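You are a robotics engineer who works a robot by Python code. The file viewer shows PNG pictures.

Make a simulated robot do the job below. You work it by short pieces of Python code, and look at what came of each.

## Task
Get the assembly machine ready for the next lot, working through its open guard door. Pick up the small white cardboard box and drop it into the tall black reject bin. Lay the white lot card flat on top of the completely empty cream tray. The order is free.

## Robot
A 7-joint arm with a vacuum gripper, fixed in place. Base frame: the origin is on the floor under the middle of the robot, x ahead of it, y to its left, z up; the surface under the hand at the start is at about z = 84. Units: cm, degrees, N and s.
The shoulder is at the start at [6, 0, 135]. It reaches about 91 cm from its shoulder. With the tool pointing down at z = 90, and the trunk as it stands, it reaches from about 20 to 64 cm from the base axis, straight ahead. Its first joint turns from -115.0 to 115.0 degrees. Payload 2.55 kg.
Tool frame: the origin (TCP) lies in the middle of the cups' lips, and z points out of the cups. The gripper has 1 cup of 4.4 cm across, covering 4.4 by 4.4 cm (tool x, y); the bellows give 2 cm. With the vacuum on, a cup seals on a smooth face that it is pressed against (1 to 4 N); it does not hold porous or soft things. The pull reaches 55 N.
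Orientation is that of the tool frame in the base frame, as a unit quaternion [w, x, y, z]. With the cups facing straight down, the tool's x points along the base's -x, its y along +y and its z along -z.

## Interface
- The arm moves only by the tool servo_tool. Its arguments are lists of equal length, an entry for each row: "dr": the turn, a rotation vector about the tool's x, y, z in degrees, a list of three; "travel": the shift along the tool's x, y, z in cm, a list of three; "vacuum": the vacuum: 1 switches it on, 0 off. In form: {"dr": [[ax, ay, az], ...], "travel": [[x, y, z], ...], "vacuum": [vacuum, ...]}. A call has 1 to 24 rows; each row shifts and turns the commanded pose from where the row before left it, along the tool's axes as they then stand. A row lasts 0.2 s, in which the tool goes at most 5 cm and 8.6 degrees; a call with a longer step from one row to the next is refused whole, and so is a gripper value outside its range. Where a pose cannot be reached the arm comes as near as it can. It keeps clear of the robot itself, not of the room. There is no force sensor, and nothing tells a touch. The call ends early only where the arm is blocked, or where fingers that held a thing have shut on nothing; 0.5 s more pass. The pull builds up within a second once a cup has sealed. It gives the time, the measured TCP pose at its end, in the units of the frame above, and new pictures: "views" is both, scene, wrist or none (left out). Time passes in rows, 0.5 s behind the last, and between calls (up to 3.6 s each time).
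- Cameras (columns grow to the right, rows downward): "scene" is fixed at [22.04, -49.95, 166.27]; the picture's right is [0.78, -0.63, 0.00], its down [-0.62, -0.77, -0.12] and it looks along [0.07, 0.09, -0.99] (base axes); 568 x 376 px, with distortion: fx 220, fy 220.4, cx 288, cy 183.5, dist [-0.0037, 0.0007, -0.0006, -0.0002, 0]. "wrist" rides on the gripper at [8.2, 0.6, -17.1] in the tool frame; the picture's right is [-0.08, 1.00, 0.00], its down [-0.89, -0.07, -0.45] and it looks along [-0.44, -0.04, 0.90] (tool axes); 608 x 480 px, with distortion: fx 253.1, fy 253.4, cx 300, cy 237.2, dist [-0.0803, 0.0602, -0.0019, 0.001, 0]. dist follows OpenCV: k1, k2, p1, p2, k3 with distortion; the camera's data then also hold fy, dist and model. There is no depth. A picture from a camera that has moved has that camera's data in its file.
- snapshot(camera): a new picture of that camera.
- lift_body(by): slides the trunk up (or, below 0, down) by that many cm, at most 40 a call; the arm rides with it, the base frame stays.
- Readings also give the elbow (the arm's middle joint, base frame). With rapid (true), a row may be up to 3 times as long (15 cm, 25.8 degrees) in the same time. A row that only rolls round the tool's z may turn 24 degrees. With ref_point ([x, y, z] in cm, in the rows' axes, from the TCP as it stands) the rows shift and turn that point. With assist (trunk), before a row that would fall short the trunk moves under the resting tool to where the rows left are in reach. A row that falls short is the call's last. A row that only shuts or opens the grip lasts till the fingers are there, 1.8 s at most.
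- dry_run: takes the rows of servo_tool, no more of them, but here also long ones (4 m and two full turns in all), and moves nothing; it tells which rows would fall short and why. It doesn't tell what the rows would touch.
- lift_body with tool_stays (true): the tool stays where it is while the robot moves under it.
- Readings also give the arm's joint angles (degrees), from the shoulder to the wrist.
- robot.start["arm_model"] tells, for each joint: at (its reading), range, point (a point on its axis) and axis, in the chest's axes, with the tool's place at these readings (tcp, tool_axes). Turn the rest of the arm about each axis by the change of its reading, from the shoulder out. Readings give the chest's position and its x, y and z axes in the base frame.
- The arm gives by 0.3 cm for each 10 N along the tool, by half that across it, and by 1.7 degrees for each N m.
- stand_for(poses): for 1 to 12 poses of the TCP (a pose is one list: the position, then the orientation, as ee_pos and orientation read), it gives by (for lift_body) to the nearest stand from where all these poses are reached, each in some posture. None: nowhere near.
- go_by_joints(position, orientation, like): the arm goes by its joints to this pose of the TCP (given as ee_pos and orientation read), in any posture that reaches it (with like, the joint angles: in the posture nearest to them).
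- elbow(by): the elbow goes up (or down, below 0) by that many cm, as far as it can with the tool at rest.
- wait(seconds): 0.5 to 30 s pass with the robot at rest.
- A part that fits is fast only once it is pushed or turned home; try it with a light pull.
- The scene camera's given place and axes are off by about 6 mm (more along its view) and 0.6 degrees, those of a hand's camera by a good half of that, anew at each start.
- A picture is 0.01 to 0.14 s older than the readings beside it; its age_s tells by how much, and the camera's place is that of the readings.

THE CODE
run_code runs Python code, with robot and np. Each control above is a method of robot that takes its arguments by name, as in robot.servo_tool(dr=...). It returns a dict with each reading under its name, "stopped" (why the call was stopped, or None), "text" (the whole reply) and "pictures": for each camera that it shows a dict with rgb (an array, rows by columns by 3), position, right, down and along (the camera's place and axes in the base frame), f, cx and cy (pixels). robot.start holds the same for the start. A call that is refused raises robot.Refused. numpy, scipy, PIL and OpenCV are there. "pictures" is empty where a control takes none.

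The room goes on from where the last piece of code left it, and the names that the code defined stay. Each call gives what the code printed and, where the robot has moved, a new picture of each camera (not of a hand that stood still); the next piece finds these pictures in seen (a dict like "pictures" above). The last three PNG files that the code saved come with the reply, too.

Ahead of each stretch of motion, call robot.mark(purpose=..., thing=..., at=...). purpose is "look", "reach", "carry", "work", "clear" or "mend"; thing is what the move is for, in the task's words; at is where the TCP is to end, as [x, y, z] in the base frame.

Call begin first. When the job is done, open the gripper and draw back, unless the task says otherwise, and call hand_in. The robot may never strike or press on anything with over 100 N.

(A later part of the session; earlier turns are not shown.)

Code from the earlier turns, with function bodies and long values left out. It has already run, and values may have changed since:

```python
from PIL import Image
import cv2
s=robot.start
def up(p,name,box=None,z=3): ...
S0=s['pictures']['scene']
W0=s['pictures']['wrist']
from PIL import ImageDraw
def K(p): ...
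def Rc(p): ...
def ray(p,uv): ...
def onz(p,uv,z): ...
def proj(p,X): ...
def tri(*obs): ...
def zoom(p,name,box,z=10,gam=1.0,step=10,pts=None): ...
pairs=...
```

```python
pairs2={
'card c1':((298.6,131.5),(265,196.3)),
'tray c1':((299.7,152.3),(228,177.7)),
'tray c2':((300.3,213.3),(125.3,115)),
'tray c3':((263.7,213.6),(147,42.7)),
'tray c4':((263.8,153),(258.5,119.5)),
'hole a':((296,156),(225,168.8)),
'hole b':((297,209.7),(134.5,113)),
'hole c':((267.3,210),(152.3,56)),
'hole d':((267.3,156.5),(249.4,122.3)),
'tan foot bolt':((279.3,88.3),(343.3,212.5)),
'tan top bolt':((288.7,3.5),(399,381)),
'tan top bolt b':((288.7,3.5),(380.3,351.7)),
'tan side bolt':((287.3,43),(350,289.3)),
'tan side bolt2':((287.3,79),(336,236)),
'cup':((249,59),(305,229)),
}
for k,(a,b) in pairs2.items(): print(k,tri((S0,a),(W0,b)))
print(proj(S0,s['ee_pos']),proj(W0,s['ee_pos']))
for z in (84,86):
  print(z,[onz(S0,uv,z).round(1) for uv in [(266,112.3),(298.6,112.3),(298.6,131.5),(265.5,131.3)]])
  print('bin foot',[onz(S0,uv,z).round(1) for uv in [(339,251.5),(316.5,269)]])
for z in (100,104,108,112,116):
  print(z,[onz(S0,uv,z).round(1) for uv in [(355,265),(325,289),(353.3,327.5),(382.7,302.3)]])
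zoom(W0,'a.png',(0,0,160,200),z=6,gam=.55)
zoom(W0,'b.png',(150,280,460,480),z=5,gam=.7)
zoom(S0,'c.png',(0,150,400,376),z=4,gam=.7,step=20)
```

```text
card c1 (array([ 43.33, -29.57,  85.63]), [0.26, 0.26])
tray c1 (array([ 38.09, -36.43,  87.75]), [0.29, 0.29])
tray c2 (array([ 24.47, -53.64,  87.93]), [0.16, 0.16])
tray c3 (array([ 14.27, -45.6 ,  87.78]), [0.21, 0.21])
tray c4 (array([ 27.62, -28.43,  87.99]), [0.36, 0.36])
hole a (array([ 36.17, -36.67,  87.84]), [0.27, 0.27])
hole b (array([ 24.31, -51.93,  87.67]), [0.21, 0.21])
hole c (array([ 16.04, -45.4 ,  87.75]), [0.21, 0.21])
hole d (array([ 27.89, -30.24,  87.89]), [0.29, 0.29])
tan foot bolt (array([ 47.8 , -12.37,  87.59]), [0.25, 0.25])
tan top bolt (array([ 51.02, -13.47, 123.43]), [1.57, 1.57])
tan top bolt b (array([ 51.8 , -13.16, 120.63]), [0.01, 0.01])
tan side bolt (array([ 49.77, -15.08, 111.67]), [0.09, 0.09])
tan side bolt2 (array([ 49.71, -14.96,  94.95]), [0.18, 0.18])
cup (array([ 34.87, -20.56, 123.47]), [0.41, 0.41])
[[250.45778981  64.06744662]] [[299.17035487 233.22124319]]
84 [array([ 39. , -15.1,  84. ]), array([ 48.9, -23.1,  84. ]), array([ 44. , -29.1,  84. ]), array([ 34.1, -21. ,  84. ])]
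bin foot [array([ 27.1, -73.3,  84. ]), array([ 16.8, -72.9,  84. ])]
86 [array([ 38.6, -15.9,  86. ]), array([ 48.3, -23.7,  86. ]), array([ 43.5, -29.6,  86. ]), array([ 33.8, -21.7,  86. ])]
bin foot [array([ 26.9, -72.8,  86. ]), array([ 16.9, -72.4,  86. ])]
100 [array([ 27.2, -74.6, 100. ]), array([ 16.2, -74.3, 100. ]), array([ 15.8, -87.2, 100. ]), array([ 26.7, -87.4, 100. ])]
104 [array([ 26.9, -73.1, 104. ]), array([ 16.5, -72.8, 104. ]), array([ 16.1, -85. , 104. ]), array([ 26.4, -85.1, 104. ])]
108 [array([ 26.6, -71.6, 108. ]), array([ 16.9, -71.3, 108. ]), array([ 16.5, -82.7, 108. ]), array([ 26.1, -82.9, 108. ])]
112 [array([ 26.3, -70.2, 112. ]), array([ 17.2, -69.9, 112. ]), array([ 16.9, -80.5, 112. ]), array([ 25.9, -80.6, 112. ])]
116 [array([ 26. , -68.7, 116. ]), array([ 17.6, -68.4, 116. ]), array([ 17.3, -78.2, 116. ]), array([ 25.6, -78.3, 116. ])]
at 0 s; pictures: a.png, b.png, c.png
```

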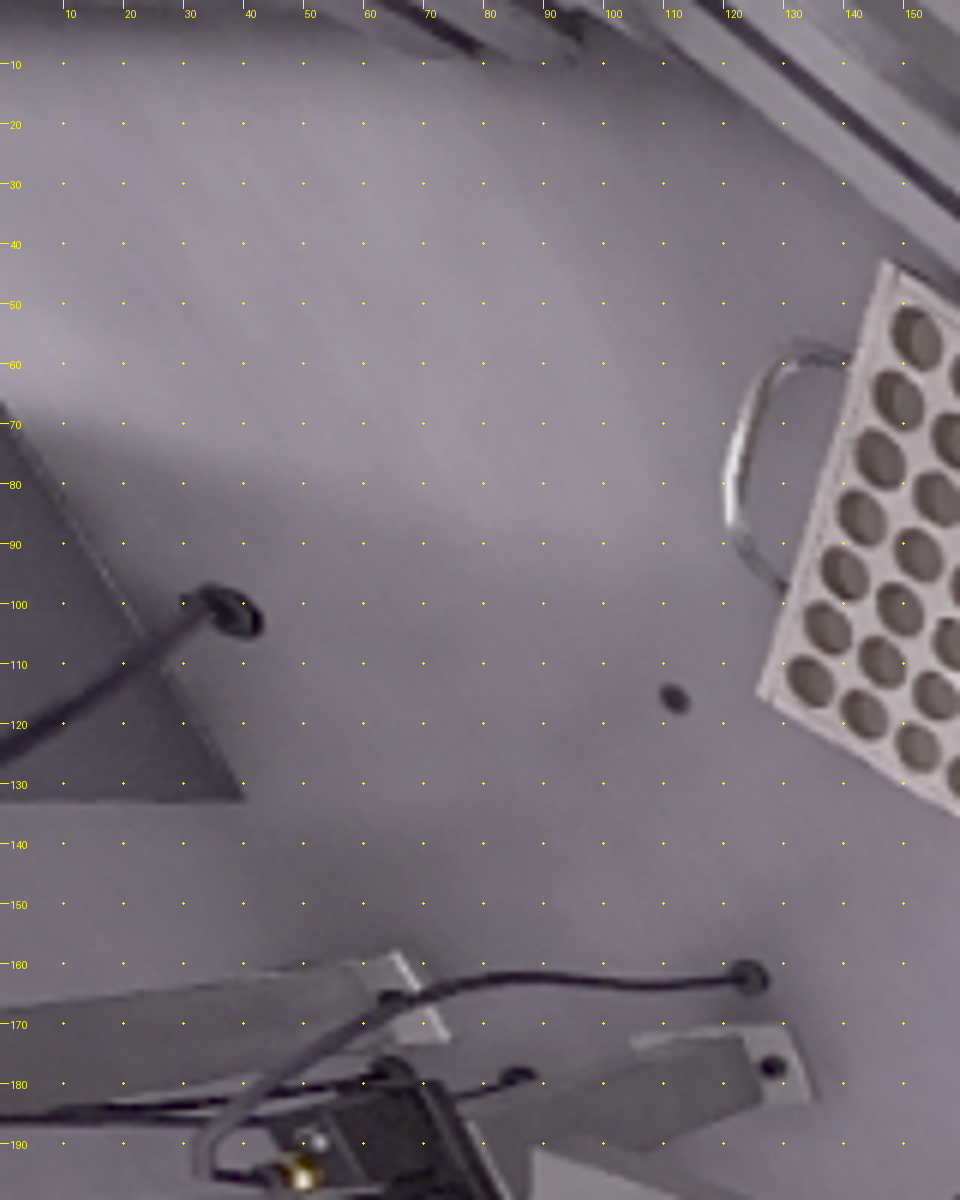

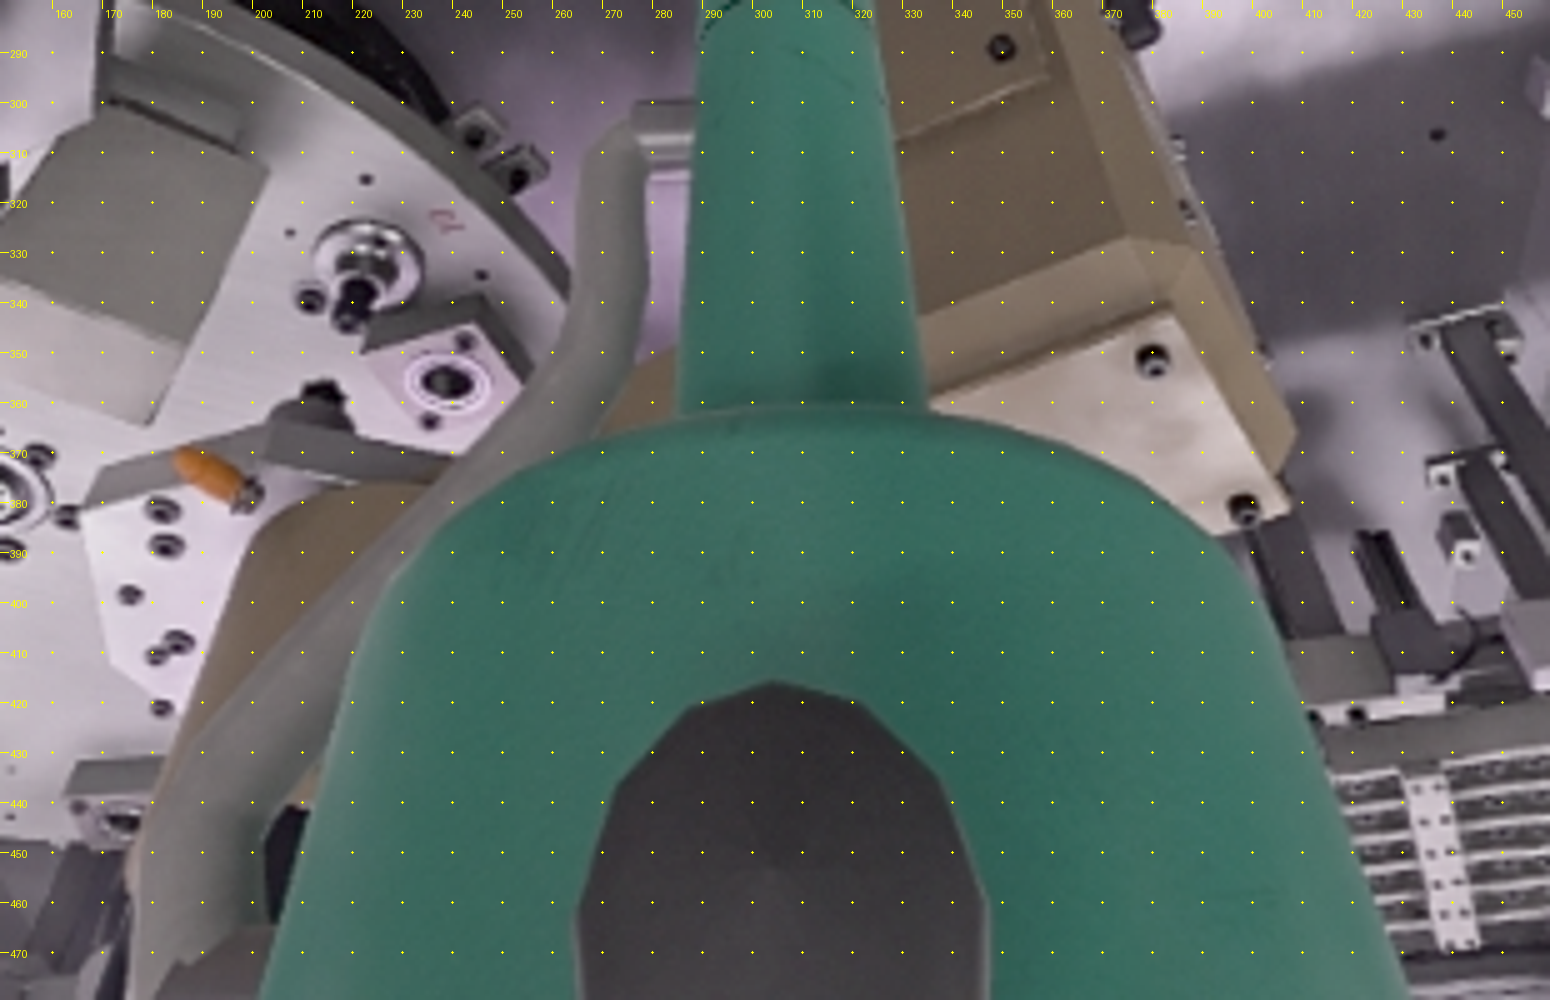

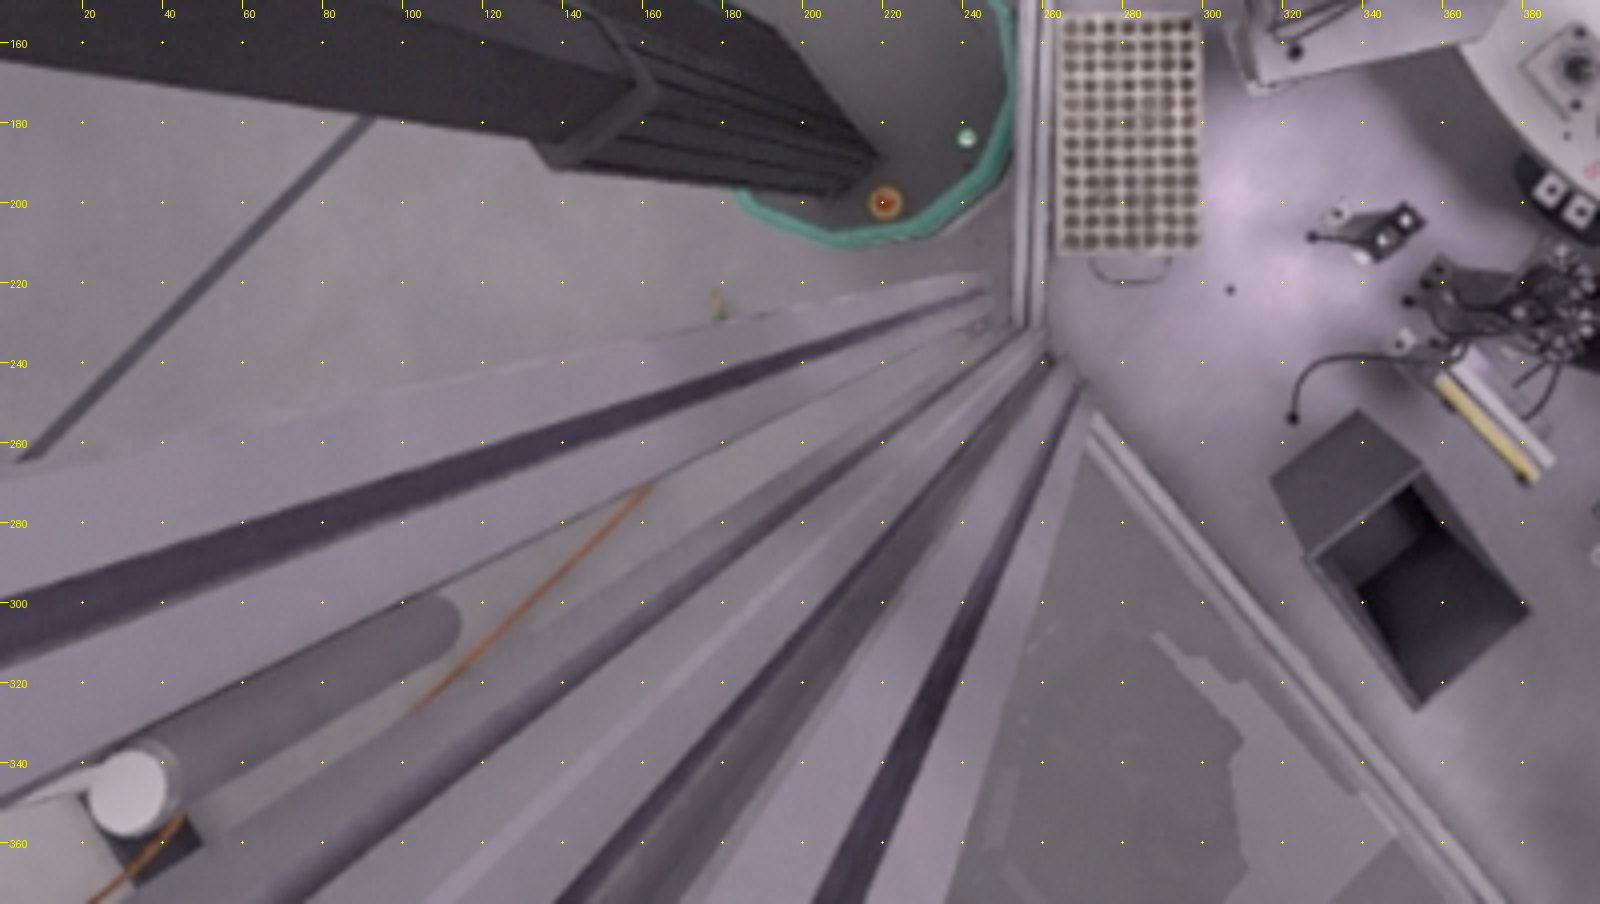

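```python
from scipy.spatial.transform import Rotation as Rot, Slerp
def q2R(q): return Rot.from_quat([q[1],q[2],q[3],q[0]])
def R2q(R):
    x,y,z,w=R.as_quat(); return [float(w),float(x),float(y),float(z)]
DOWN=q2R([0,0,1,0])
def ori(yaw,tilt=0,tdir=None):
    # camera faces 'yaw'; the cup leans by tilt toward direction tdir
    if tdir is None: tdir=yaw
    a=np.radians(tdir); ax=np.array([np.sin(a),-np.cos(a),0])
    return Rot.from_rotvec(ax*np.radians(tilt))*Rot.from_euler('z',yaw,degrees=True)*DOWN
def rows_from(p0,R0,poses,vac):
    dr=[];tr=[];p=np.array(p0,float);R=R0
    for P,Q in poses:
        tr.append([float(v) for v in R.inv().apply(np.array(P)-p)])
        dr.append([float(v) for v in (R.inv()*Q).as_rotvec(degrees=True)])
        p=np.array(P,float);R=Q
    v=list(vac) if hasattr(vac,'__len__') else [vac]*len(dr)
    return dict(dr=dr,travel=tr,vacuum=v)
def line(p0,R0,p1,R1,n,ease=True):
    t=np.arange(1,n+1)/n
    if ease: t=0.35*t+0.65*(3*t**2-2*t**3)
    t=np.clip(t,0,1)
    sl=Slerp([0,1],Rot.concatenate([R0,R1]))
    return [(np.array(p0)+(np.array(p1)-np.array(p0))*u,sl(u)) for u in t]
cur=s
def pose(r=None):
    r=r or cur; return np.array(r['ee_pos'],float),q2R(r['orientation'])
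print(ori(-40,14).apply([0,0,1]))
p0,R0=pose()
r=robot.dry_run(**rows_from(p0,R0,[([41,-22.7,96],ori(0)),([41,-22.7,83.5],ori(0)),([41,-22.7,96],ori(0)),([26.1,-41,96],ori(-90)),([26.1,-41,86],ori(-90))],0));print(r['text'])
for t in (0,8,10,12,13,14,15,16,18,20):
    r=robot.stand_for(poses=[[57.3,-44.1,113]+R2q(ori(-40.7,t))]);print(t,r['text'])
for t in (25,30,33,36,40,45):
    R=ori(-85,t); P=np.array([21.5,-79,106])-R.apply([0,0,3.75])
    r=robot.stand_for(poses=[list(P)+R2q(R)]);print(t,P.round(1),r['text'])
```

```text
[ 0.18532292 -0.1555044  -0.97029573]
every row is in reach
0 by: None
8 by: None
10 by: None
12 by: None
13 by: None
14 by: None
15 by: None
16 by: 0.0
18 by: 0.0
20 by: 0.0
25 [ 21.4 -77.4 109.4] by: None
30 [ 21.3 -77.1 109.2] by: None
33 [ 21.3 -77.  109.1] by: None
36 [ 21.3 -76.8 109. ] by: None
40 [ 21.3 -76.6 108.9] by: None
45 [ 21.3 -76.4 108.7] by: 0.0
at 0 s; pictures: scene, wrist
```

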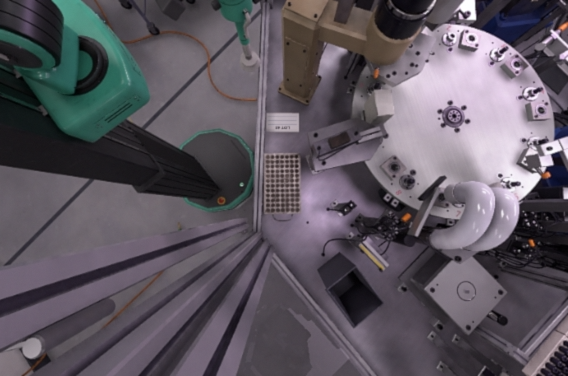

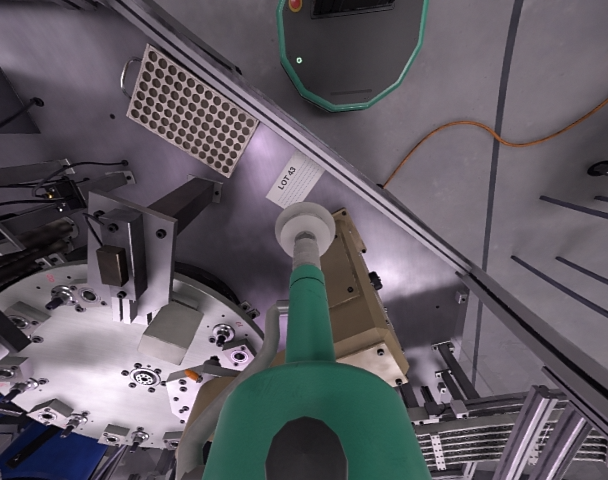

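```python
from scipy.optimize import least_squares, minimize
M=s['arm_model']; q0=np.array(M['at']); rng=np.array(M['range']); PT=np.array(M['point']); AX=np.array(M['axis'])
AX=AX/np.linalg.norm(AX,axis=1)[:,None]
def fk(q,h=134.98):
    R=np.eye(3);t=np.zeros(3);pts=[]
    for i in range(7):
        pts.append(R@PT[i]+t)
        Ri=Rot.from_rotvec(AX[i]*np.radians(q[i]-q0[i])).as_matrix()
        t=R@(PT[i]-Ri@PT[i])+t;R=R@Ri
    c=np.array([0,0.04,h])
    return R@np.array(M['tcp'])+t+c,Rot.from_matrix(R@np.array(M['tool_axes']).T),np.array(pts)+c
def ik(P,Q,h,qi=None):
    qi=np.clip(q0 if qi is None else qi,rng[:,0]+.1,rng[:,1]-.1)
    def f(q):
        p,R,_=fk(q,h); return np.r_[p-P,(R*Q.inv()).as_rotvec(degrees=True)*1.0,0.0005*(q[2]+4)]
    r=least_squares(f,qi,bounds=(rng[:,0],rng[:,1])); return r.x,np.linalg.norm(r.fun[:6])
print(fk(q0)[0])
for h in (130,135,139,143.7):
  for t in (12,13,14,15,16,18):
    q,e=ik(np.array([57.3,-44.1,113]),ori(-40.7,t),h); print(h,t,q.round(0),round(e,2),fk(q,h)[2][[3,5]].round(1).tolist())
for h in (120,127,135,143):
  for t in (33,36,39,42,45):
    R=ori(-85,t); P=np.array([21.5,-79,106])-R.apply([0,0,3.75])
    q,e=ik(P,R,h); print(h,t,q.round(0),round(e,2),fk(q,h)[2][[3,5]].round(1).tolist())
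```

```text
[ 34.92 -21.17 123.12]
130 12 [ 41.  60. -13.  63.  -0.  55.   0.] 3.7 [[26.9, -18.0, 145.8], [50.3, -38.1, 138.0]]
130 13 [ 41.  60. -13.  62.  -0.  55.   0.] 3.05 [[26.9, -18.0, 145.7], [50.4, -38.2, 138.2]]
130 14 [ 41.  61. -13.  62.  -0.  55.   0.] 2.41 [[27.0, -18.1, 145.6], [50.5, -38.3, 138.4]]
130 15 [ 41.  61. -13.  61.  -0.  55.   0.] 1.77 [[27.1, -18.1, 145.4], [50.6, -38.4, 138.6]]
130 16 [ 41.  61. -13.  60.  -0.  55.   0.] 1.13 [[27.1, -18.2, 145.3], [50.8, -38.5, 138.7]]
130 18 [41. 57. -4. 54. -0. 55.  0.] 0.0 [[27.2, -18.2, 144.9], [50.9, -38.6, 139.0]]
135 12 [ 41.  67. -13.  57.  -0.  55.   0.] 1.99 [[28.2, -19.1, 147.4], [51.5, -39.1, 139.0]]
135 13 [ 41.  67. -13.  56.  -0.  55.   0.] 1.36 [[28.2, -19.1, 147.2], [51.6, -39.2, 139.1]]
135 14 [ 41.  68. -13.  55.  -0.  55.   0.] 0.73 [[28.3, -19.2, 147.0], [51.7, -39.3, 139.2]]
135 15 [ 41.  68. -13.  54.  -0.  55.   0.] 0.11 [[28.4, -19.3, 146.8], [51.9, -39.4, 139.3]]
135 16 [41. 63. -4. 52. -0. 53.  0.] 0.0 [[28.2, -19.1, 147.1], [51.6, -39.2, 139.2]]
135 18 [41. 61. -4. 57. -0. 49.  0.] 0.0 [[27.8, -18.8, 148.3], [50.9, -38.6, 139.0]]
139 12 [ 41.  73. -13.  52.  -0.  55.   0.] 0.93 [[29.0, -19.8, 148.2], [52.3, -39.8, 139.4]]
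139 13 [ 41.  74. -13.  51.  -0.  55.   0.] 0.31 [[29.1, -19.9, 147.9], [52.4, -39.9, 139.5]]
139 14 [41. 69. -4. 47. -0. 54.  0.] 0.0 [[29.0, -19.8, 148.0], [52.3, -39.8, 139.5]]
139 15 [41. 68. -4. 50. -0. 51.  0.] 0.0 [[28.9, -19.7, 148.7], [51.9, -39.5, 139.4]]
139 16 [41. 67. -4. 52. -0. 49.  0.] 0.0 [[28.7, -19.5, 149.3], [51.6, -39.2, 139.2]]
139 18 [41. 64. -4. 57. -0. 44.  0.] 0.0 [[28.4, -19.3, 150.5], [50.9, -38.6, 139.0]]
143.7 12 [ 41.  81. -13.  45.  -0.  55.   0.] 0.08 [[29.8, -20.5, 148.7], [52.9, -40.3, 139.7]]
143.7 13 [41. 75. -4. 43. -0. 53.  0.] 0.0 [[29.6, -20.3, 149.3], [52.6, -40.1, 139.6]]
143.7 14 [41. 74. -4. 46. -0. 50.  0.] 0.0 [[29.5, -20.2, 150.1], [52.3, -39.8, 139.5]]
143.7 15 [41. 73. -4. 49. -0. 48.  0.] 0.0 [[29.4, -20.1, 150.8], [51.9, -39.5, 139.4]]
143.7 16 [41. 71. -4. 52. -0. 45.  0.] 0.0 [[29.3, -20.0, 151.4], [51.6, -39.2, 139.2]]
143.7 18 [41. 69. -4. 56. -0. 40.  0.] 0.0 [[29.1, -19.8, 152.5], [50.9, -38.6, 139.0]]
120 33 [ 77.  74. -13.  31.  -5.  55.   9.] 1.42 [[12.7, -29.8, 128.9], [19.7, -60.7, 131.5]]
120 36 [77. 71. -4. 23. -6. 54. 10.] 0.0 [[12.8, -30.0, 127.7], [19.9, -60.8, 131.1]]
120 39 [77. 63. -4. 41. -8. 42. 12.] 0.0 [[12.6, -28.6, 132.0], [19.8, -59.5, 130.1]]
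120 42 [ 77.  59.  -4.  50. -10.  33.  15.] 0.0 [[12.5, -27.7, 134.0], [19.7, -58.3, 129.1]]
120 45 [ 77.  57.  -4.  57. -14.  26.  18.] 0.0 [[12.4, -27.0, 135.3], [19.6, -57.1, 128.0]]
127 33 [ 77.  85. -13.  20.  -5.  55.   9.] 0.27 [[13.0, -30.9, 129.7], [20.0, -61.9, 132.0]]
127 36 [77. 72. -4. 35. -7. 42. 12.] 0.0 [[12.8, -30.0, 134.7], [19.9, -60.8, 131.1]]
127 39 [77. 67. -4. 46. -9. 33. 14.] 0.0 [[12.8, -29.3, 137.1], [19.8, -59.5, 130.1]]
127 42 [ 77.  64.  -4.  54. -13.  25.  18.] 0.0 [[12.7, -28.7, 138.6], [19.7, -58.3, 129.1]]
127 45 [ 77.  62.  -4.  60. -19.  18.  24.] 0.0 [[12.7, -28.3, 139.6], [19.6, -57.1, 128.0]]
135 33 [ 77.  93. -13.  19.  -6.  48.  10.] 0.16 [[13.0, -31.0, 133.5], [20.0, -62.0, 132.0]]
135 36 [77. 79. -4. 35. -8. 34. 13.] 0.0 [[13.0, -30.7, 138.7], [19.9, -60.8, 131.1]]
135 39 [ 77.  75.  -4.  45. -12.  26.  17.] 0.0 [[13.0, -30.3, 140.9], [19.8, -59.5, 130.1]]
135 42 [ 77.  72.  -4.  52. -18.  18.  23.] 0.0 [[13.0, -30.1, 142.2], [19.7, -58.3, 129.1]]
135 45 [ 77.  71.  -4.  58. -29.  12.  35.] 0.0 [[13.1, -29.8, 143.0], [19.6, -57.1, 128.0]]
143 33 [ 77. 100. -13.  19.  -6.  41.  11.] 0.98 [[12.9, -30.6, 137.6], [19.8, -61.1, 132.1]]
143 36 [77. 95. -4. 17. -8. 36. 13.] 0.0 [[12.9, -30.5, 137.6], [19.9, -60.8, 131.1]]
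143 39 [ 77.  87.  -4.  36. -13.  23.  18.] 0.0 [[13.1, -30.9, 142.3], [19.8, -59.5, 130.1]]
143 42 [ 77.  84.  -4.  44. -21.  15.  27.] 0.0 [[13.2, -30.8, 143.8], [19.7, -58.3, 129.1]]
143 45 [  77.   82.   -4.   50.  140.   -9. -135.] 0.0 [[13.3, -30.8, 144.7], [19.6, -57.1, 128.0]]
at 0 s; pictures: none, as the robot has not moved
```

```python
hist=[]
def go(poses,vac,views='both',**kw):
    global cur
    p0,R0=pose()
    a=rows_from(p0,R0,poses,vac)
    if views: a['views']=views
    cur=robot.servo_tool(**a,**kw); hist.append(cur); print(cur['text']); return cur
robot.mark(purpose='reach',thing='white lot card',at=[41.1,-22.5,85])
p0,R0=pose()
r1=go(line(p0,R0,[41.1,-22.5,94],ori(0),10),0)
W1=r1['pictures']['wrist'];S1=r1['pictures']['scene']
up(W1,'a.png',z=3)
```

```text
time_s: 3.1
ee_pos: [41.0, -22.6, 94.21]
orientation: [-0.001, -0.001, 1.0, -0.001]
joint angles: [32.8, 48.9, 11.2, 99.4, -0.1, 20.4, -32.8]
elbow: [28.67, -14.88, 150.2]
joints allow a turn about the tool's z of: [200.0, -140.0]
trunk travel left (down, up): [-90.2, 8.8]
chest position: [0.21, 0.03, 134.95]
chest axes: [[1.0, 0.0, -0.0009], [0.0, 1.0, 0.0], [0.0009, 0.0, 1.0]]
at 3 s; pictures: scene, wrist, a.png
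```

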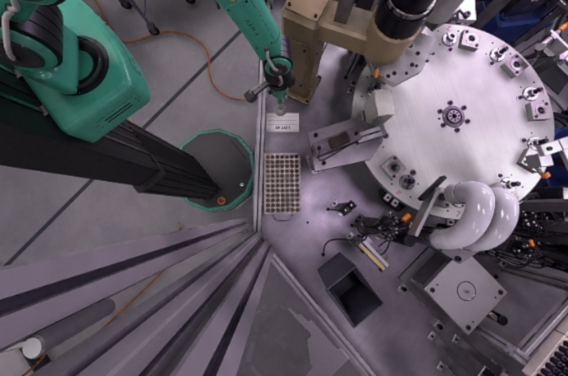

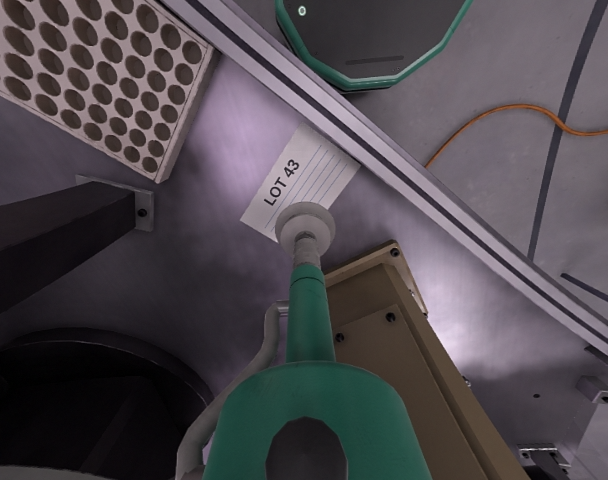

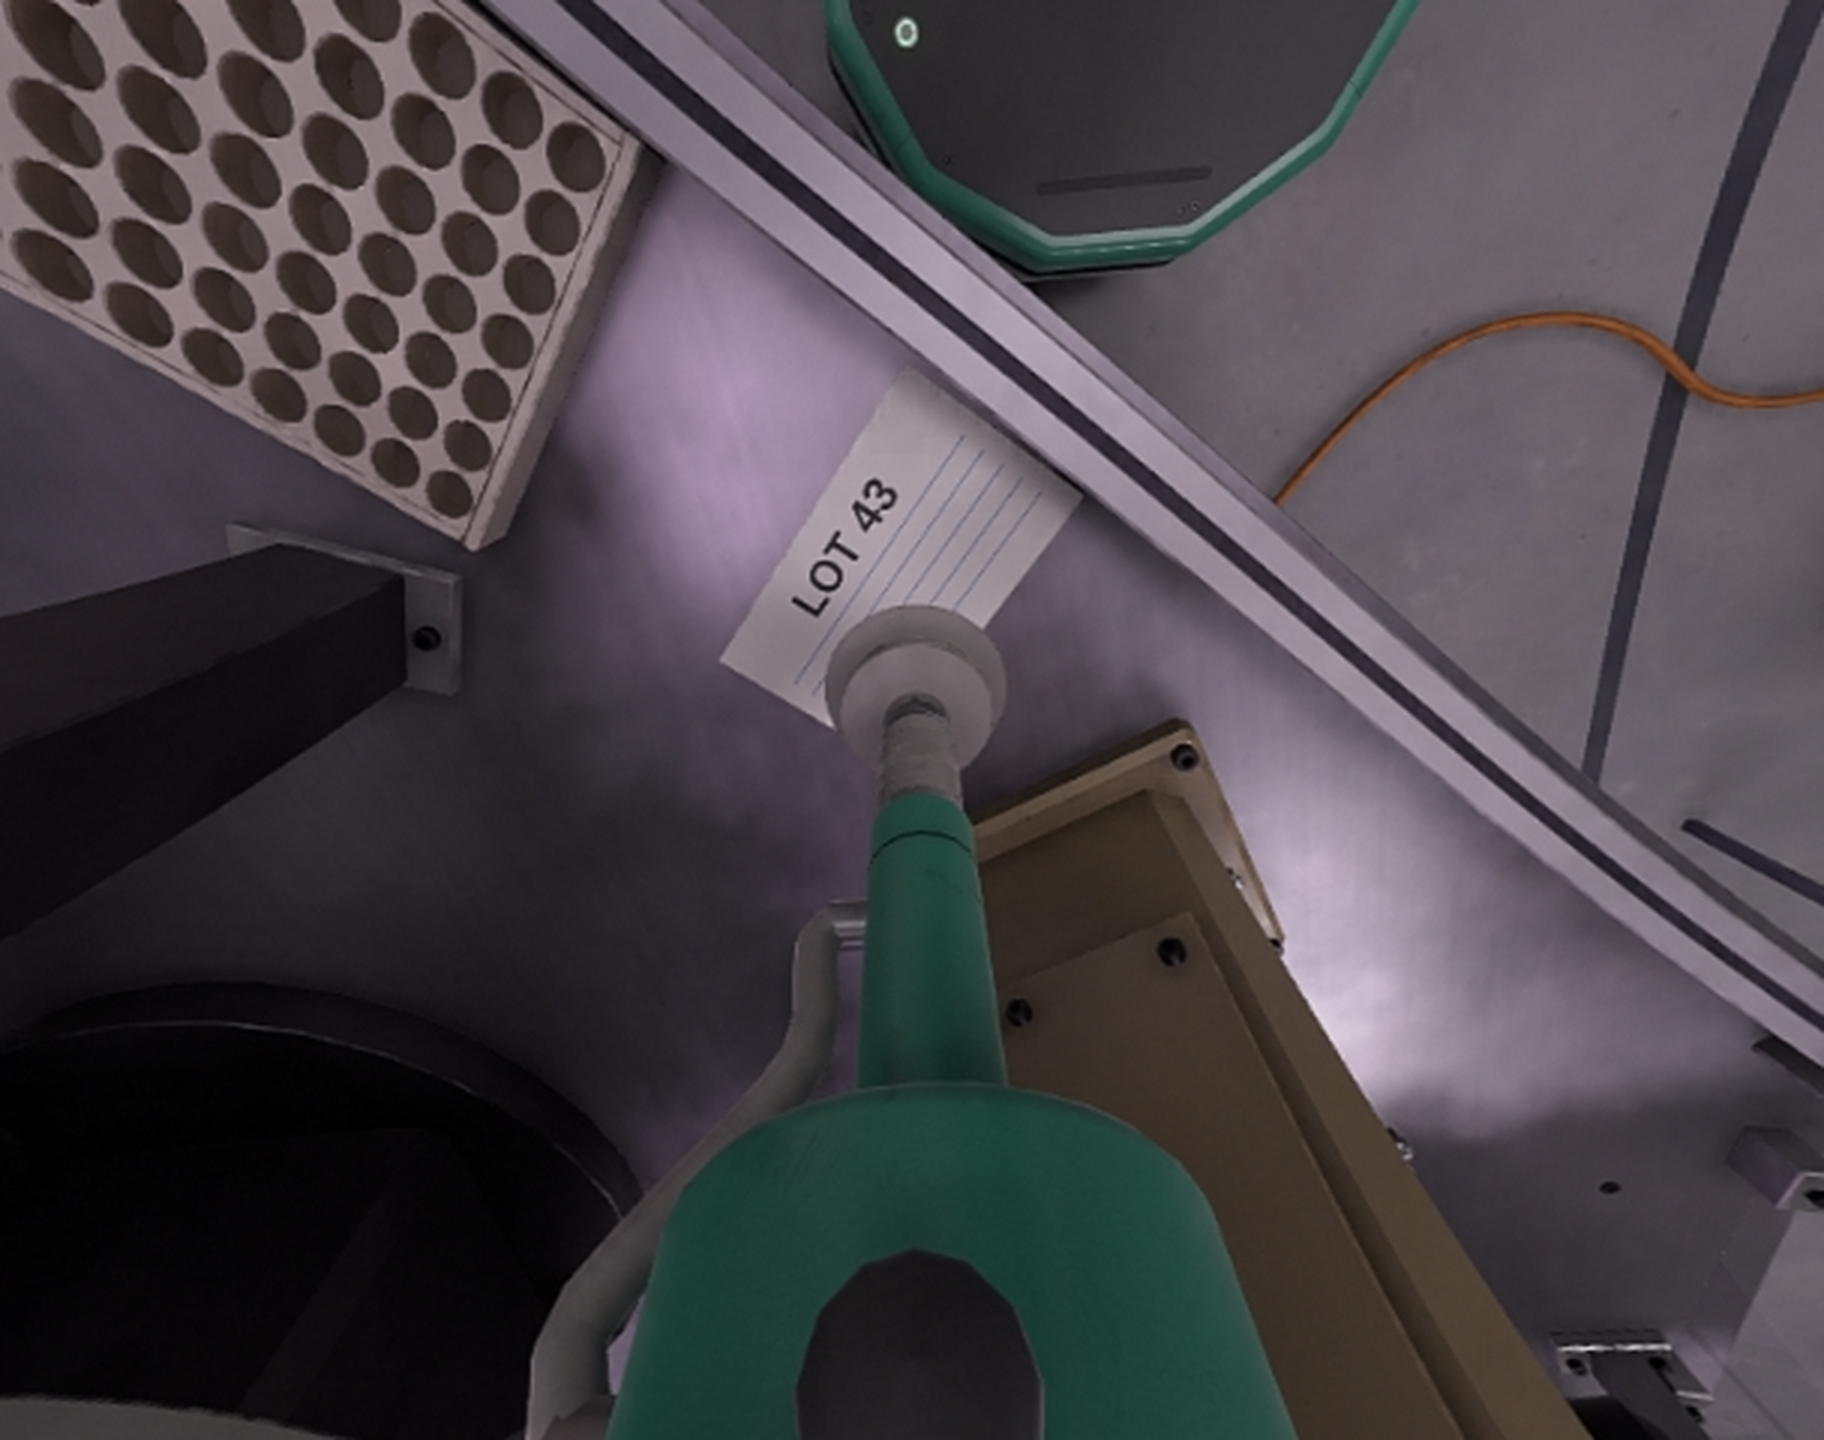

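```python
def u3(x,y): return ((x+.5)/3-.5,(y+.5)/3-.5)
obs={
'card c1':[(S0,(298.6,131.5)),(W0,(265,196.3)),(W1,u3(719,659))],
'card c3':[(S0,(266,112.3)),(W1,u3(1083,496))],
'card c4':[(S0,(265.6,131.3)),(W1,u3(908,367))],
'tray c1':[(S0,(299.7,152.3)),(W0,(228,177.7)),(W1,u3(472,550))],
'hole a':[(S0,(296,156)),(W0,(225,168.8)),(W1,u3(449,494))],
'hole d':[(S0,(267.3,156.5)),(W0,(249.4,122.3)),(W1,u3(576,157))],
'hole e':[(S0,(296.4,180)),(W0,(185.7,145)),(W1,u3(52,265))],
'foot bolt':[(W0,(216.3,192.4)),(W1,u3(426,638))],
'tan foot bolt':[(S0,(279.3,88.3)),(W0,(343.3,212.5)),(W1,u3(1185,758))],
'tan side bolt2':[(S0,(287.3,79)),(W0,(336,236)),(W1,u3(1172,951))],
'table hole':[(W0,(437,306.4)),(W1,u3(1609,1187))],
'led':[(S0,(241.2,184)),(W0,(298.7,59.7)),(W1,u3(906,32))],
}
for k,v in obs.items():
    w=[o for o in v if o[0] is not S0]
    print(k,tri(*v), tri(*w) if len(w)>1 else '')
print(W0['position'],W1['position'],W1['along'],W0['along'])
zoom(S1,'a.png',(225,30,325,140),z=10,gam=.7,pts=proj(S1,r1['ee_pos']))
th=np.linspace(0,2*np.pi,24);p,R=pose()
zoom(W1,'b.png',(230,110,370,280),z=7,gam=.8,pts=proj(W1,p+R.apply(np.c_[2.2*np.cos(th),2.2*np.sin(th),0*th])))
```

```text
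card c1 (array([ 43.33, -29.53,  85.13]), [0.4, 0.17, 0.28]) (array([ 43.72, -29.96,  83.38]), [0.02, 0.02])
card c3 (array([ 37.98, -16.49,  87.26]), [0.32, 0.32]) 
card c4 (array([ 33.7 , -21.72,  86.  ]), [0.13, 0.13]) 
tray c1 (array([ 38.03, -36.41,  87.31]), [0.44, 0.21, 0.3]) (array([ 38.  , -36.83,  86.39]), [0.07, 0.07])
hole a (array([ 36.16, -36.63,  87.28]), [0.39, 0.25, 0.27]) (array([ 36.14, -37.18,  86.09]), [0.06, 0.06])
hole d (array([ 27.86, -30.15,  87.53]), [0.34, 0.28, 0.18]) (array([ 27.59, -30.41,  86.46]), [0.06, 0.06])
hole e (array([ 30.39, -43.43,  88.61]), [0.58, 0.21, 0.67]) (array([ 30.14, -42.68,  89.55]), [0.33, 0.33])
foot bolt (array([ 41.43, -40.66,  84.83]), [0.04, 0.04]) (array([ 41.43, -40.66,  84.83]), [0.04, 0.04])
tan foot bolt (array([ 48.02, -12.13,  86.66]), [0.39, 0.19, 0.22]) (array([ 47.88, -12.24,  86.57]), [0.06, 0.06])
tan side bolt2 (array([ 49.9 , -14.87,  94.45]), [0.27, 0.14, 0.14]) (array([ 49.81, -14.97,  94.4 ]), [0.02, 0.02])
table hole (array([80.23, 15.64, 84.27]), [0.07, 0.07]) (array([80.23, 15.64, 84.27]), [0.07, 0.07])
led (array([  9.31, -19.56,  30.26]), [0.19, 0.2, 0.29]) (array([  8.53, -19.59,  26.6 ]), [0.01, 0.01])
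[ 26.75 -20.38 140.21] [ 32.83 -21.81 111.36] [ 0.4425 -0.0353 -0.8961] [ 0.4444 -0.0359 -0.8951]
at 3 s; pictures: a.png, b.png
```

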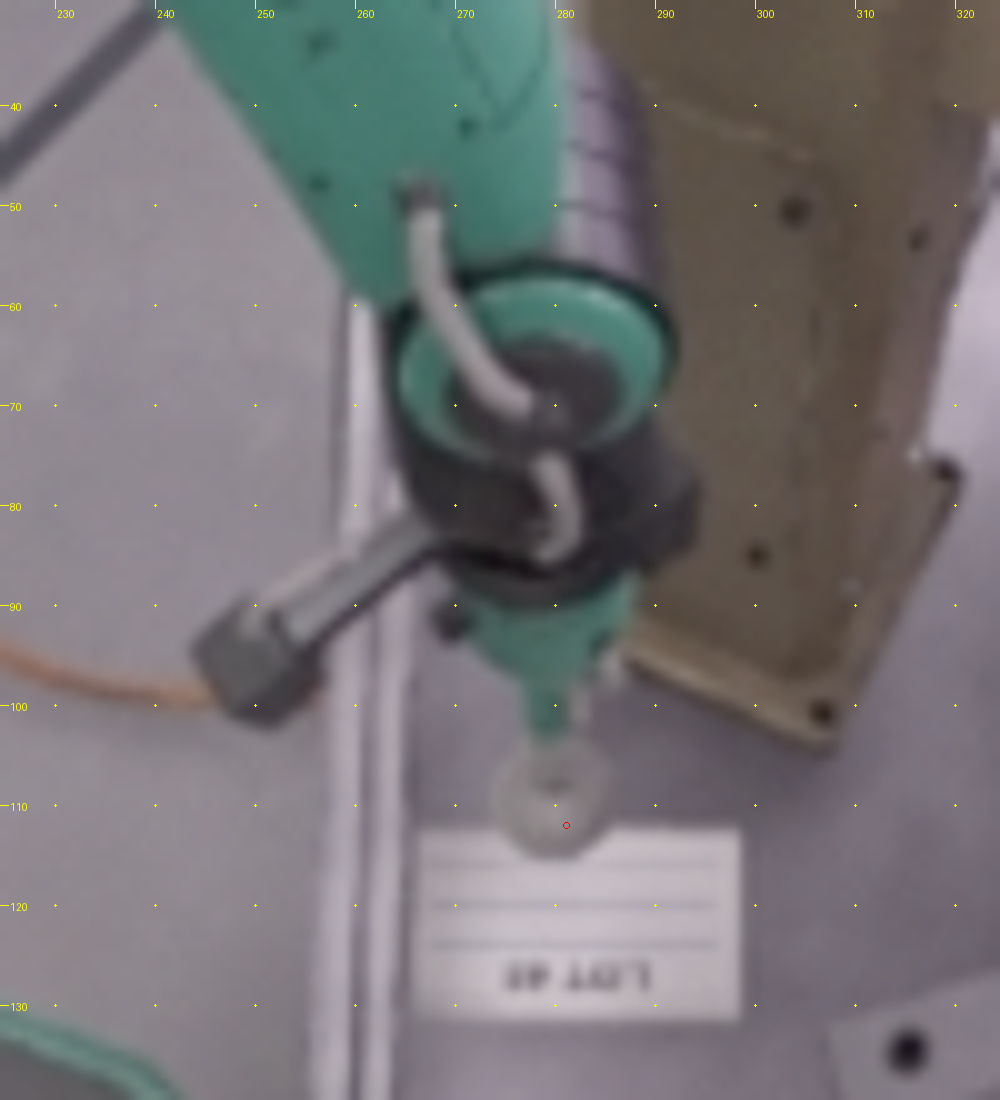

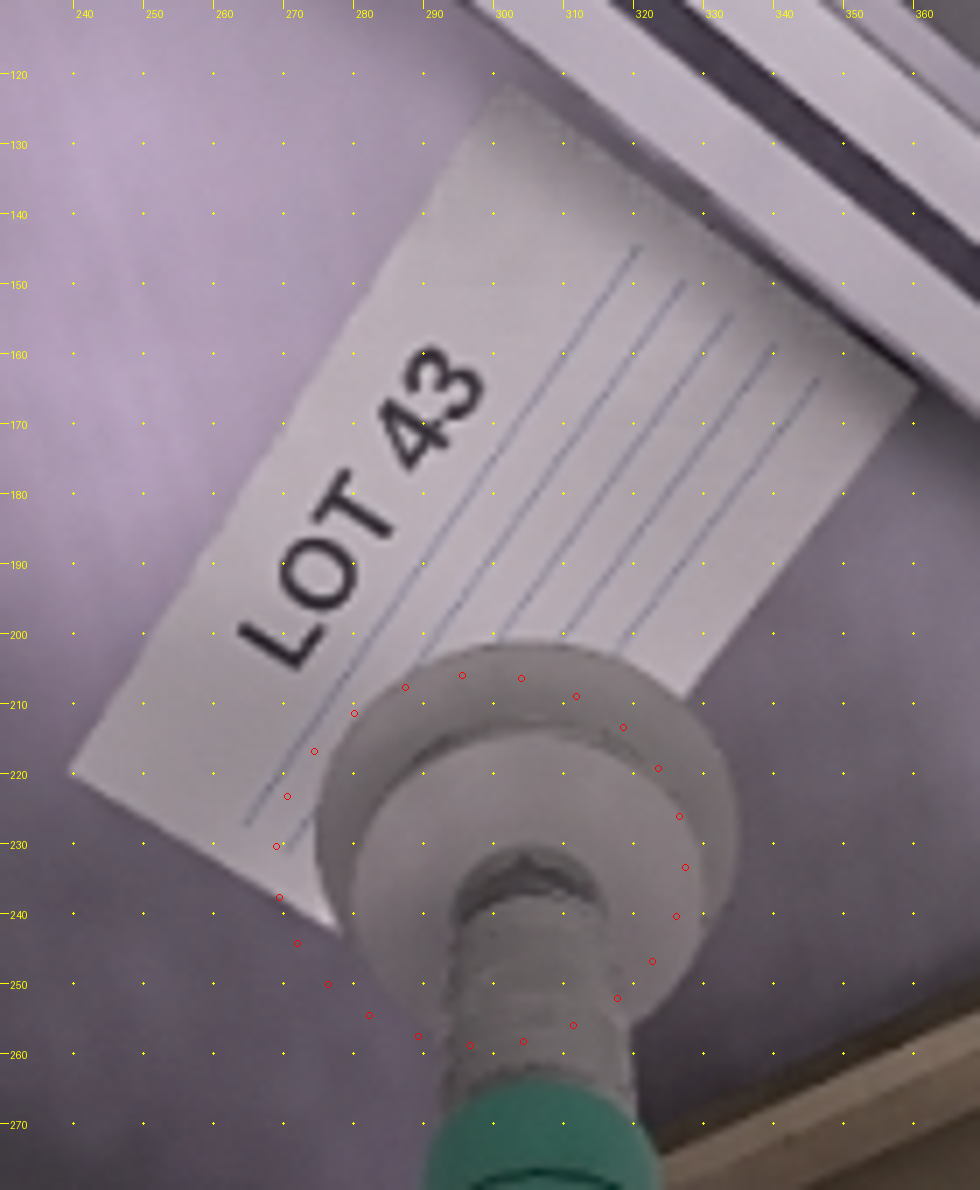

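```python
obs['hole e']=[(S0,(296.5,185)),(W0,(177.7,139.8)),(W1,u3(52,265))]
for k,(a,b) in {**pairs,**pairs2}.items():
    if k not in obs and k not in('cup','tan top bolt','box bottom +y','orange'): obs[k]=[(S0,a),(W0,b)]
for p in (S0,S1): p['kind']='s'
for p in (W0,W1): p['kind']='w'
def corr(p,x):
    d=x[:6] if p['kind']=='s' else x[6:12]
    R=Rc(p); U,_,Vt=np.linalg.svd(R);R=U@Vt
    R2=R@Rot.from_rotvec(np.radians(d[3:])).as_matrix()
    o=dict(p);o['position']=p['position']+R@d[:3];o['right'],o['down'],o['along']=R2.T;return o
cupedge=[(274.6,228),(305,201),(335.2,229),(283,209),(327,209),(277.5,241.5)]
tcp_obs=[(S0,s['ee_pos'],(249,59.5),1.5),(S1,r1['ee_pos'],(279.6,109.7),.6)]
planes={'table':['card c1','card c3','card c4','tablehole','table hole','bin corner'],'tray':['hole a','hole b','hole c','hole d','hole e']}
def ba():
    keys=list(obs); X0=np.array([tri(*obs[k])[0] for k in keys])
    def f(x):
        X=dict(zip(keys,x[12:].reshape(-1,3)));r=[x[:12]/np.array([.5,.5,.9,.5,.5,.5,.3,.3,.4,.3,.3,.3])];C={}
        def c(p):
            if id(p) not in C: C[id(p)]=corr(p,x)
            return C[id(p)]
        for k in keys:
            for p,uv in obs[k]: r.append((proj(c(p),X[k])[0]-uv)/.6)
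        for p,P,uv,sg in tcp_obs: r.append((proj(c(p),P)[0]-uv)/sg)
        P=np.array(r1['ee_pos'])
        r.append([(np.linalg.norm(onz(c(W1),uv,P[2])-P)-2.2)/.08 for uv in cupedge])
        for v in planes.values():
            z=np.array([X[k][2] for k in v]); r.append((z-z.mean())/.08)
        return np.concatenate(r)
    R=least_squares(f,np.r_[np.zeros(12),X0.ravel()],loss='soft_l1')
    cov=np.linalg.inv(R.jac.T@R.jac);sd=np.sqrt(np.diag(cov))
    print('cam',R.x[:12].round(2),'rms',np.sqrt((R.fun**2).mean()).round(2))
    for k,X,e in zip(keys,R.x[12:].reshape(-1,3),sd[12:].reshape(-1,3)): print(k,X.round(2),e.round(2))
    return R.x[:12],dict(zip(keys,R.x[12:].reshape(-1,3)))
cx,PTS=ba()
```

```text
cam [ 0.24  0.48 -0.5  -0.41  0.21 -0.   -0.48  0.34  0.63  0.22  0.03  0.05] rms 0.33
card c1 [ 43.81 -30.24  83.77] [0.14 0.1  0.33]
card c3 [ 38.71 -16.32  83.78] [0.12 0.09 0.33]
card c4 [ 34.06 -22.16  83.77] [0.11 0.08 0.33]
tray c1 [ 38.36 -37.28  86.02] [0.14 0.2  0.41]
hole a [ 36.5  -37.55  85.86] [0.13 0.14 0.3 ]
hole d [ 27.96 -30.93  85.86] [0.12 0.11 0.3 ]
hole e [ 29.84 -46.09  85.85] [0.15 0.2  0.29]
foot bolt [ 41.78 -41.08  84.48] [0.2  0.33 0.54]
tan foot bolt [ 48.24 -12.75  86.2 ] [0.29 0.2  0.55]
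tan side bolt2 [ 50.07 -15.57  94.15] [0.26 0.13 0.36]
table hole [80.55 15.08 83.78] [0.41 0.32 0.32]
led [  8.49 -19.96  25.38] [0.38 0.28 1.32]
box near-left(top,-y) [ 54.45 -46.68 113.18] [0.26 0.23 0.33]
box near +y [ 57.95 -40.83 113.47] [0.28 0.2  0.33]
box far +y [ 61.94 -43.41 113.12] [0.32 0.23 0.34]
box far -y [ 58.04 -49.01 113.12] [0.28 0.24 0.33]
dial centre [ 77.42 -60.21 104.33] [0.44 0.34 0.4 ]
plate bolt1 [ 39.67 -40.2  110.78] [0.17 0.18 0.35]
plate bolt2 [ 36.41 -47.24 110.85] [0.17 0.24 0.34]
slide bolt [ 37.27 -43.78 113.68] [0.16 0.21 0.32]
slide bolt2 [ 46.93 -46.71 113.6 ] [0.21 0.22 0.32]
brown corner [ 44.7  -44.98 114.78] [0.2  0.22 0.32]
brown corner2 [ 40.05 -43.64 114.63] [0.17 0.21 0.32]
dialhole [ 60.34 -38.29 103.86] [0.33 0.19 0.42]
dialhole2 [ 65.56 -34.77 103.95] [0.38 0.19 0.44]
tablehole [ 24.44 -59.19  83.78] [0.22 0.25 0.33]
cable hole [ 21.62 -71.67  84.01] [0.26 0.4  0.5 ]
bin corner [ 26.82 -74.77  83.77] [0.27 0.32 0.33]
tray c2 [ 24.55 -55.    86.03] [0.21 0.32 0.55]
tray c3 [ 14.02 -46.74  85.87] [0.22 0.28 0.55]
tray c4 [ 27.66 -29.07  86.17] [0.16 0.17 0.76]
hole b [ 24.35 -53.2   85.85] [0.2  0.22 0.3 ]
hole c [ 15.85 -46.53  85.86] [0.19 0.21 0.3 ]
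tan top bolt b [ 51.81 -13.82 120.48] [0.34 0.16 0.35]
tan side bolt [ 49.93 -15.68 111.37] [0.32 0.15 0.46]
at 3 s; pictures: none, as the robot has not moved
```

```python
robot.mark(purpose='reach',thing='white lot card',at=[41.26,-23.25,83.0])
p0,R0=pose()
ps=line(p0,R0,[41.26,-23.25,83.0],ori(0),7); ps+= [ps[-1]]*2
r2=go(ps,[0,0,0,0,1,1,1,1,1])
W2=r2['pictures']['wrist'];W2['kind']='w'
up(W2,'a.png',z=2)
```

```text
time_s: 5.4
ee_pos: [41.55, -23.14, 84.09]
orientation: [-0.011, 0.0, 1.0, 0.0]
joint angles: [32.8, 66.9, 12.3, 84.0, -2.1, 17.9, -30.7]
elbow: [31.99, -16.48, 140.45]
joints allow a turn about the tool's z of: [210.0, -140.0]
trunk travel left (down, up): [-90.2, 8.8]
chest position: [-0.03, 0.3, 134.88]
chest axes: [[1.0, 0.0002, 0.0003], [-0.0002, 1.0, -0.0021], [-0.0003, 0.0021, 1.0]]
at 5 s; pictures: scene, wrist, a.png
```

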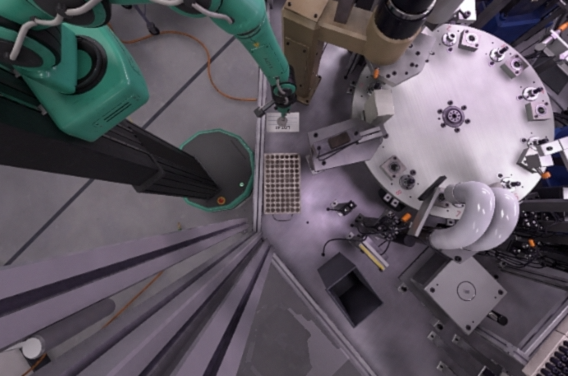

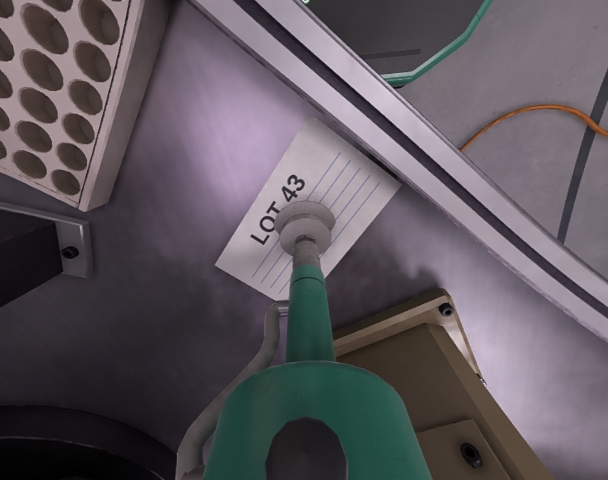

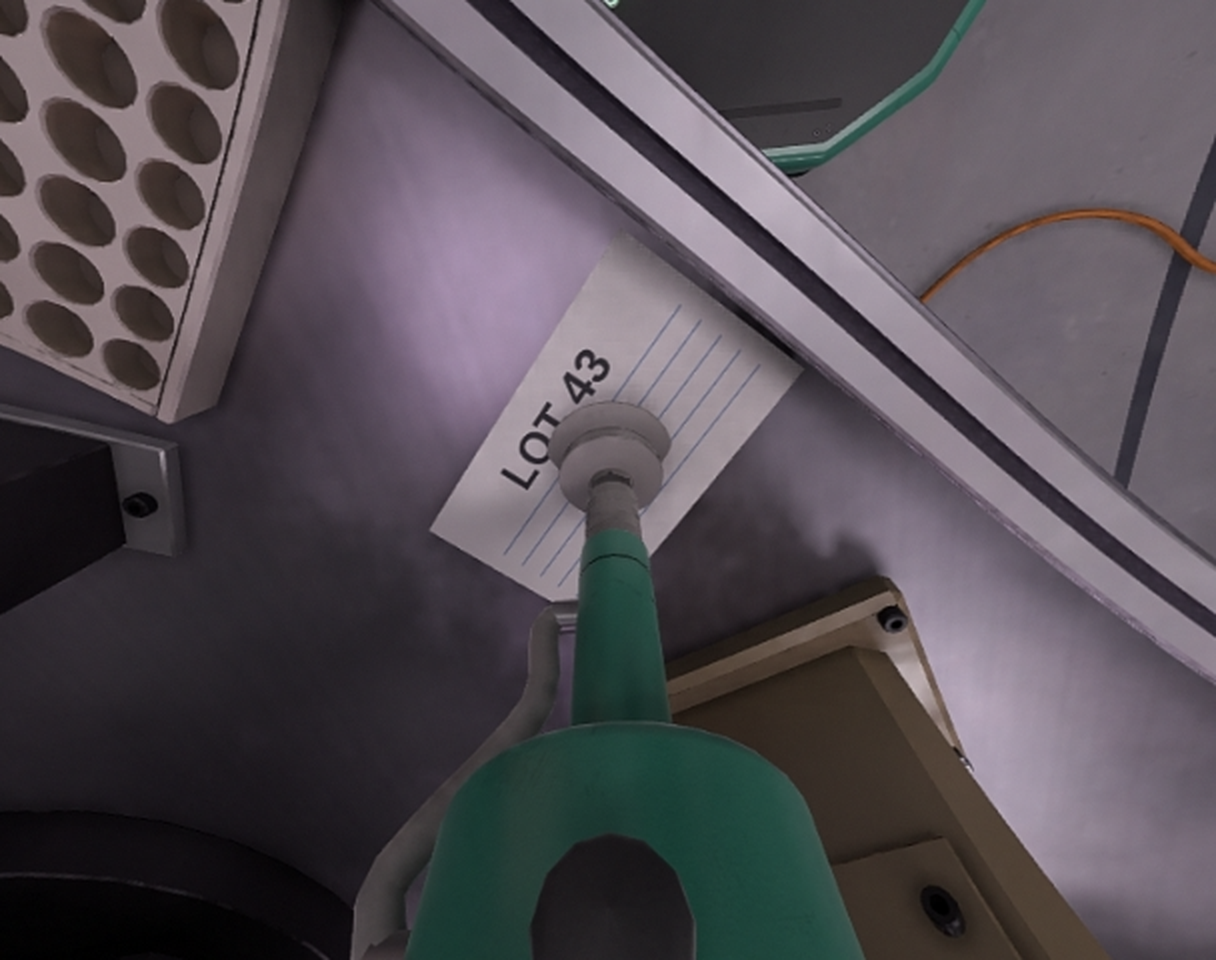

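```python
def u2(x,y): return ((x+.5)/2-.5,(y+.5)/2-.5)
C=lambda p: corr(p,cx)
print('plate corners',[onz(C(W0),uv,110.2).round(1) for uv in [(174,222),(88,191),(167.5,303)]])
print('post foot',[onz(C(W1),u3(*uv),84.4).round(1) for uv in [(403,575),(285,544),(404,683)]])
print('card in W2',[onz(C(W2),u2(*uv),84.05).round(2) for uv in [(429,531),(803,370),(624,231)]])
print('tray c1',tri((C(W1),u3(472,550)),(C(W2),u2(168,423)),(C(S0),(299.7,152.3))))
print('hole a',tri((C(W1),u3(449,494)),(C(W2),u2(131,364)),(C(S0),(296,156))))
print('tray foot',onz(C(W2),u2(217,406),84.0))
zoom(W2,'a.png',(0,100,140,240),z=8,gam=.7)
```

```text
plate corners [array([ 38.4, -38.1, 110.2]), array([ 33.5, -47.5, 110.2]), array([ 51.5, -43.3, 110.2])]
post foot [array([ 39.4, -41.1,  84.4]), array([ 37.9, -45. ,  84.4]), array([ 43.6, -42.7,  84.4])]
card in W2 [array([ 44.11, -30.6 ,  84.05]), array([ 38.88, -16.48,  84.05]), array([ 34.13, -22.28,  84.05])]
tray c1 (array([ 38.43, -37.28,  86.  ]), [0.07, 0.04, 0.11])
hole a (array([ 36.52, -37.5 ,  85.97]), [0.04, 0.02, 0.06])
tray foot [ 38.44129164 -37.13598857  84.        ]
at 5 s; pictures: a.png
```

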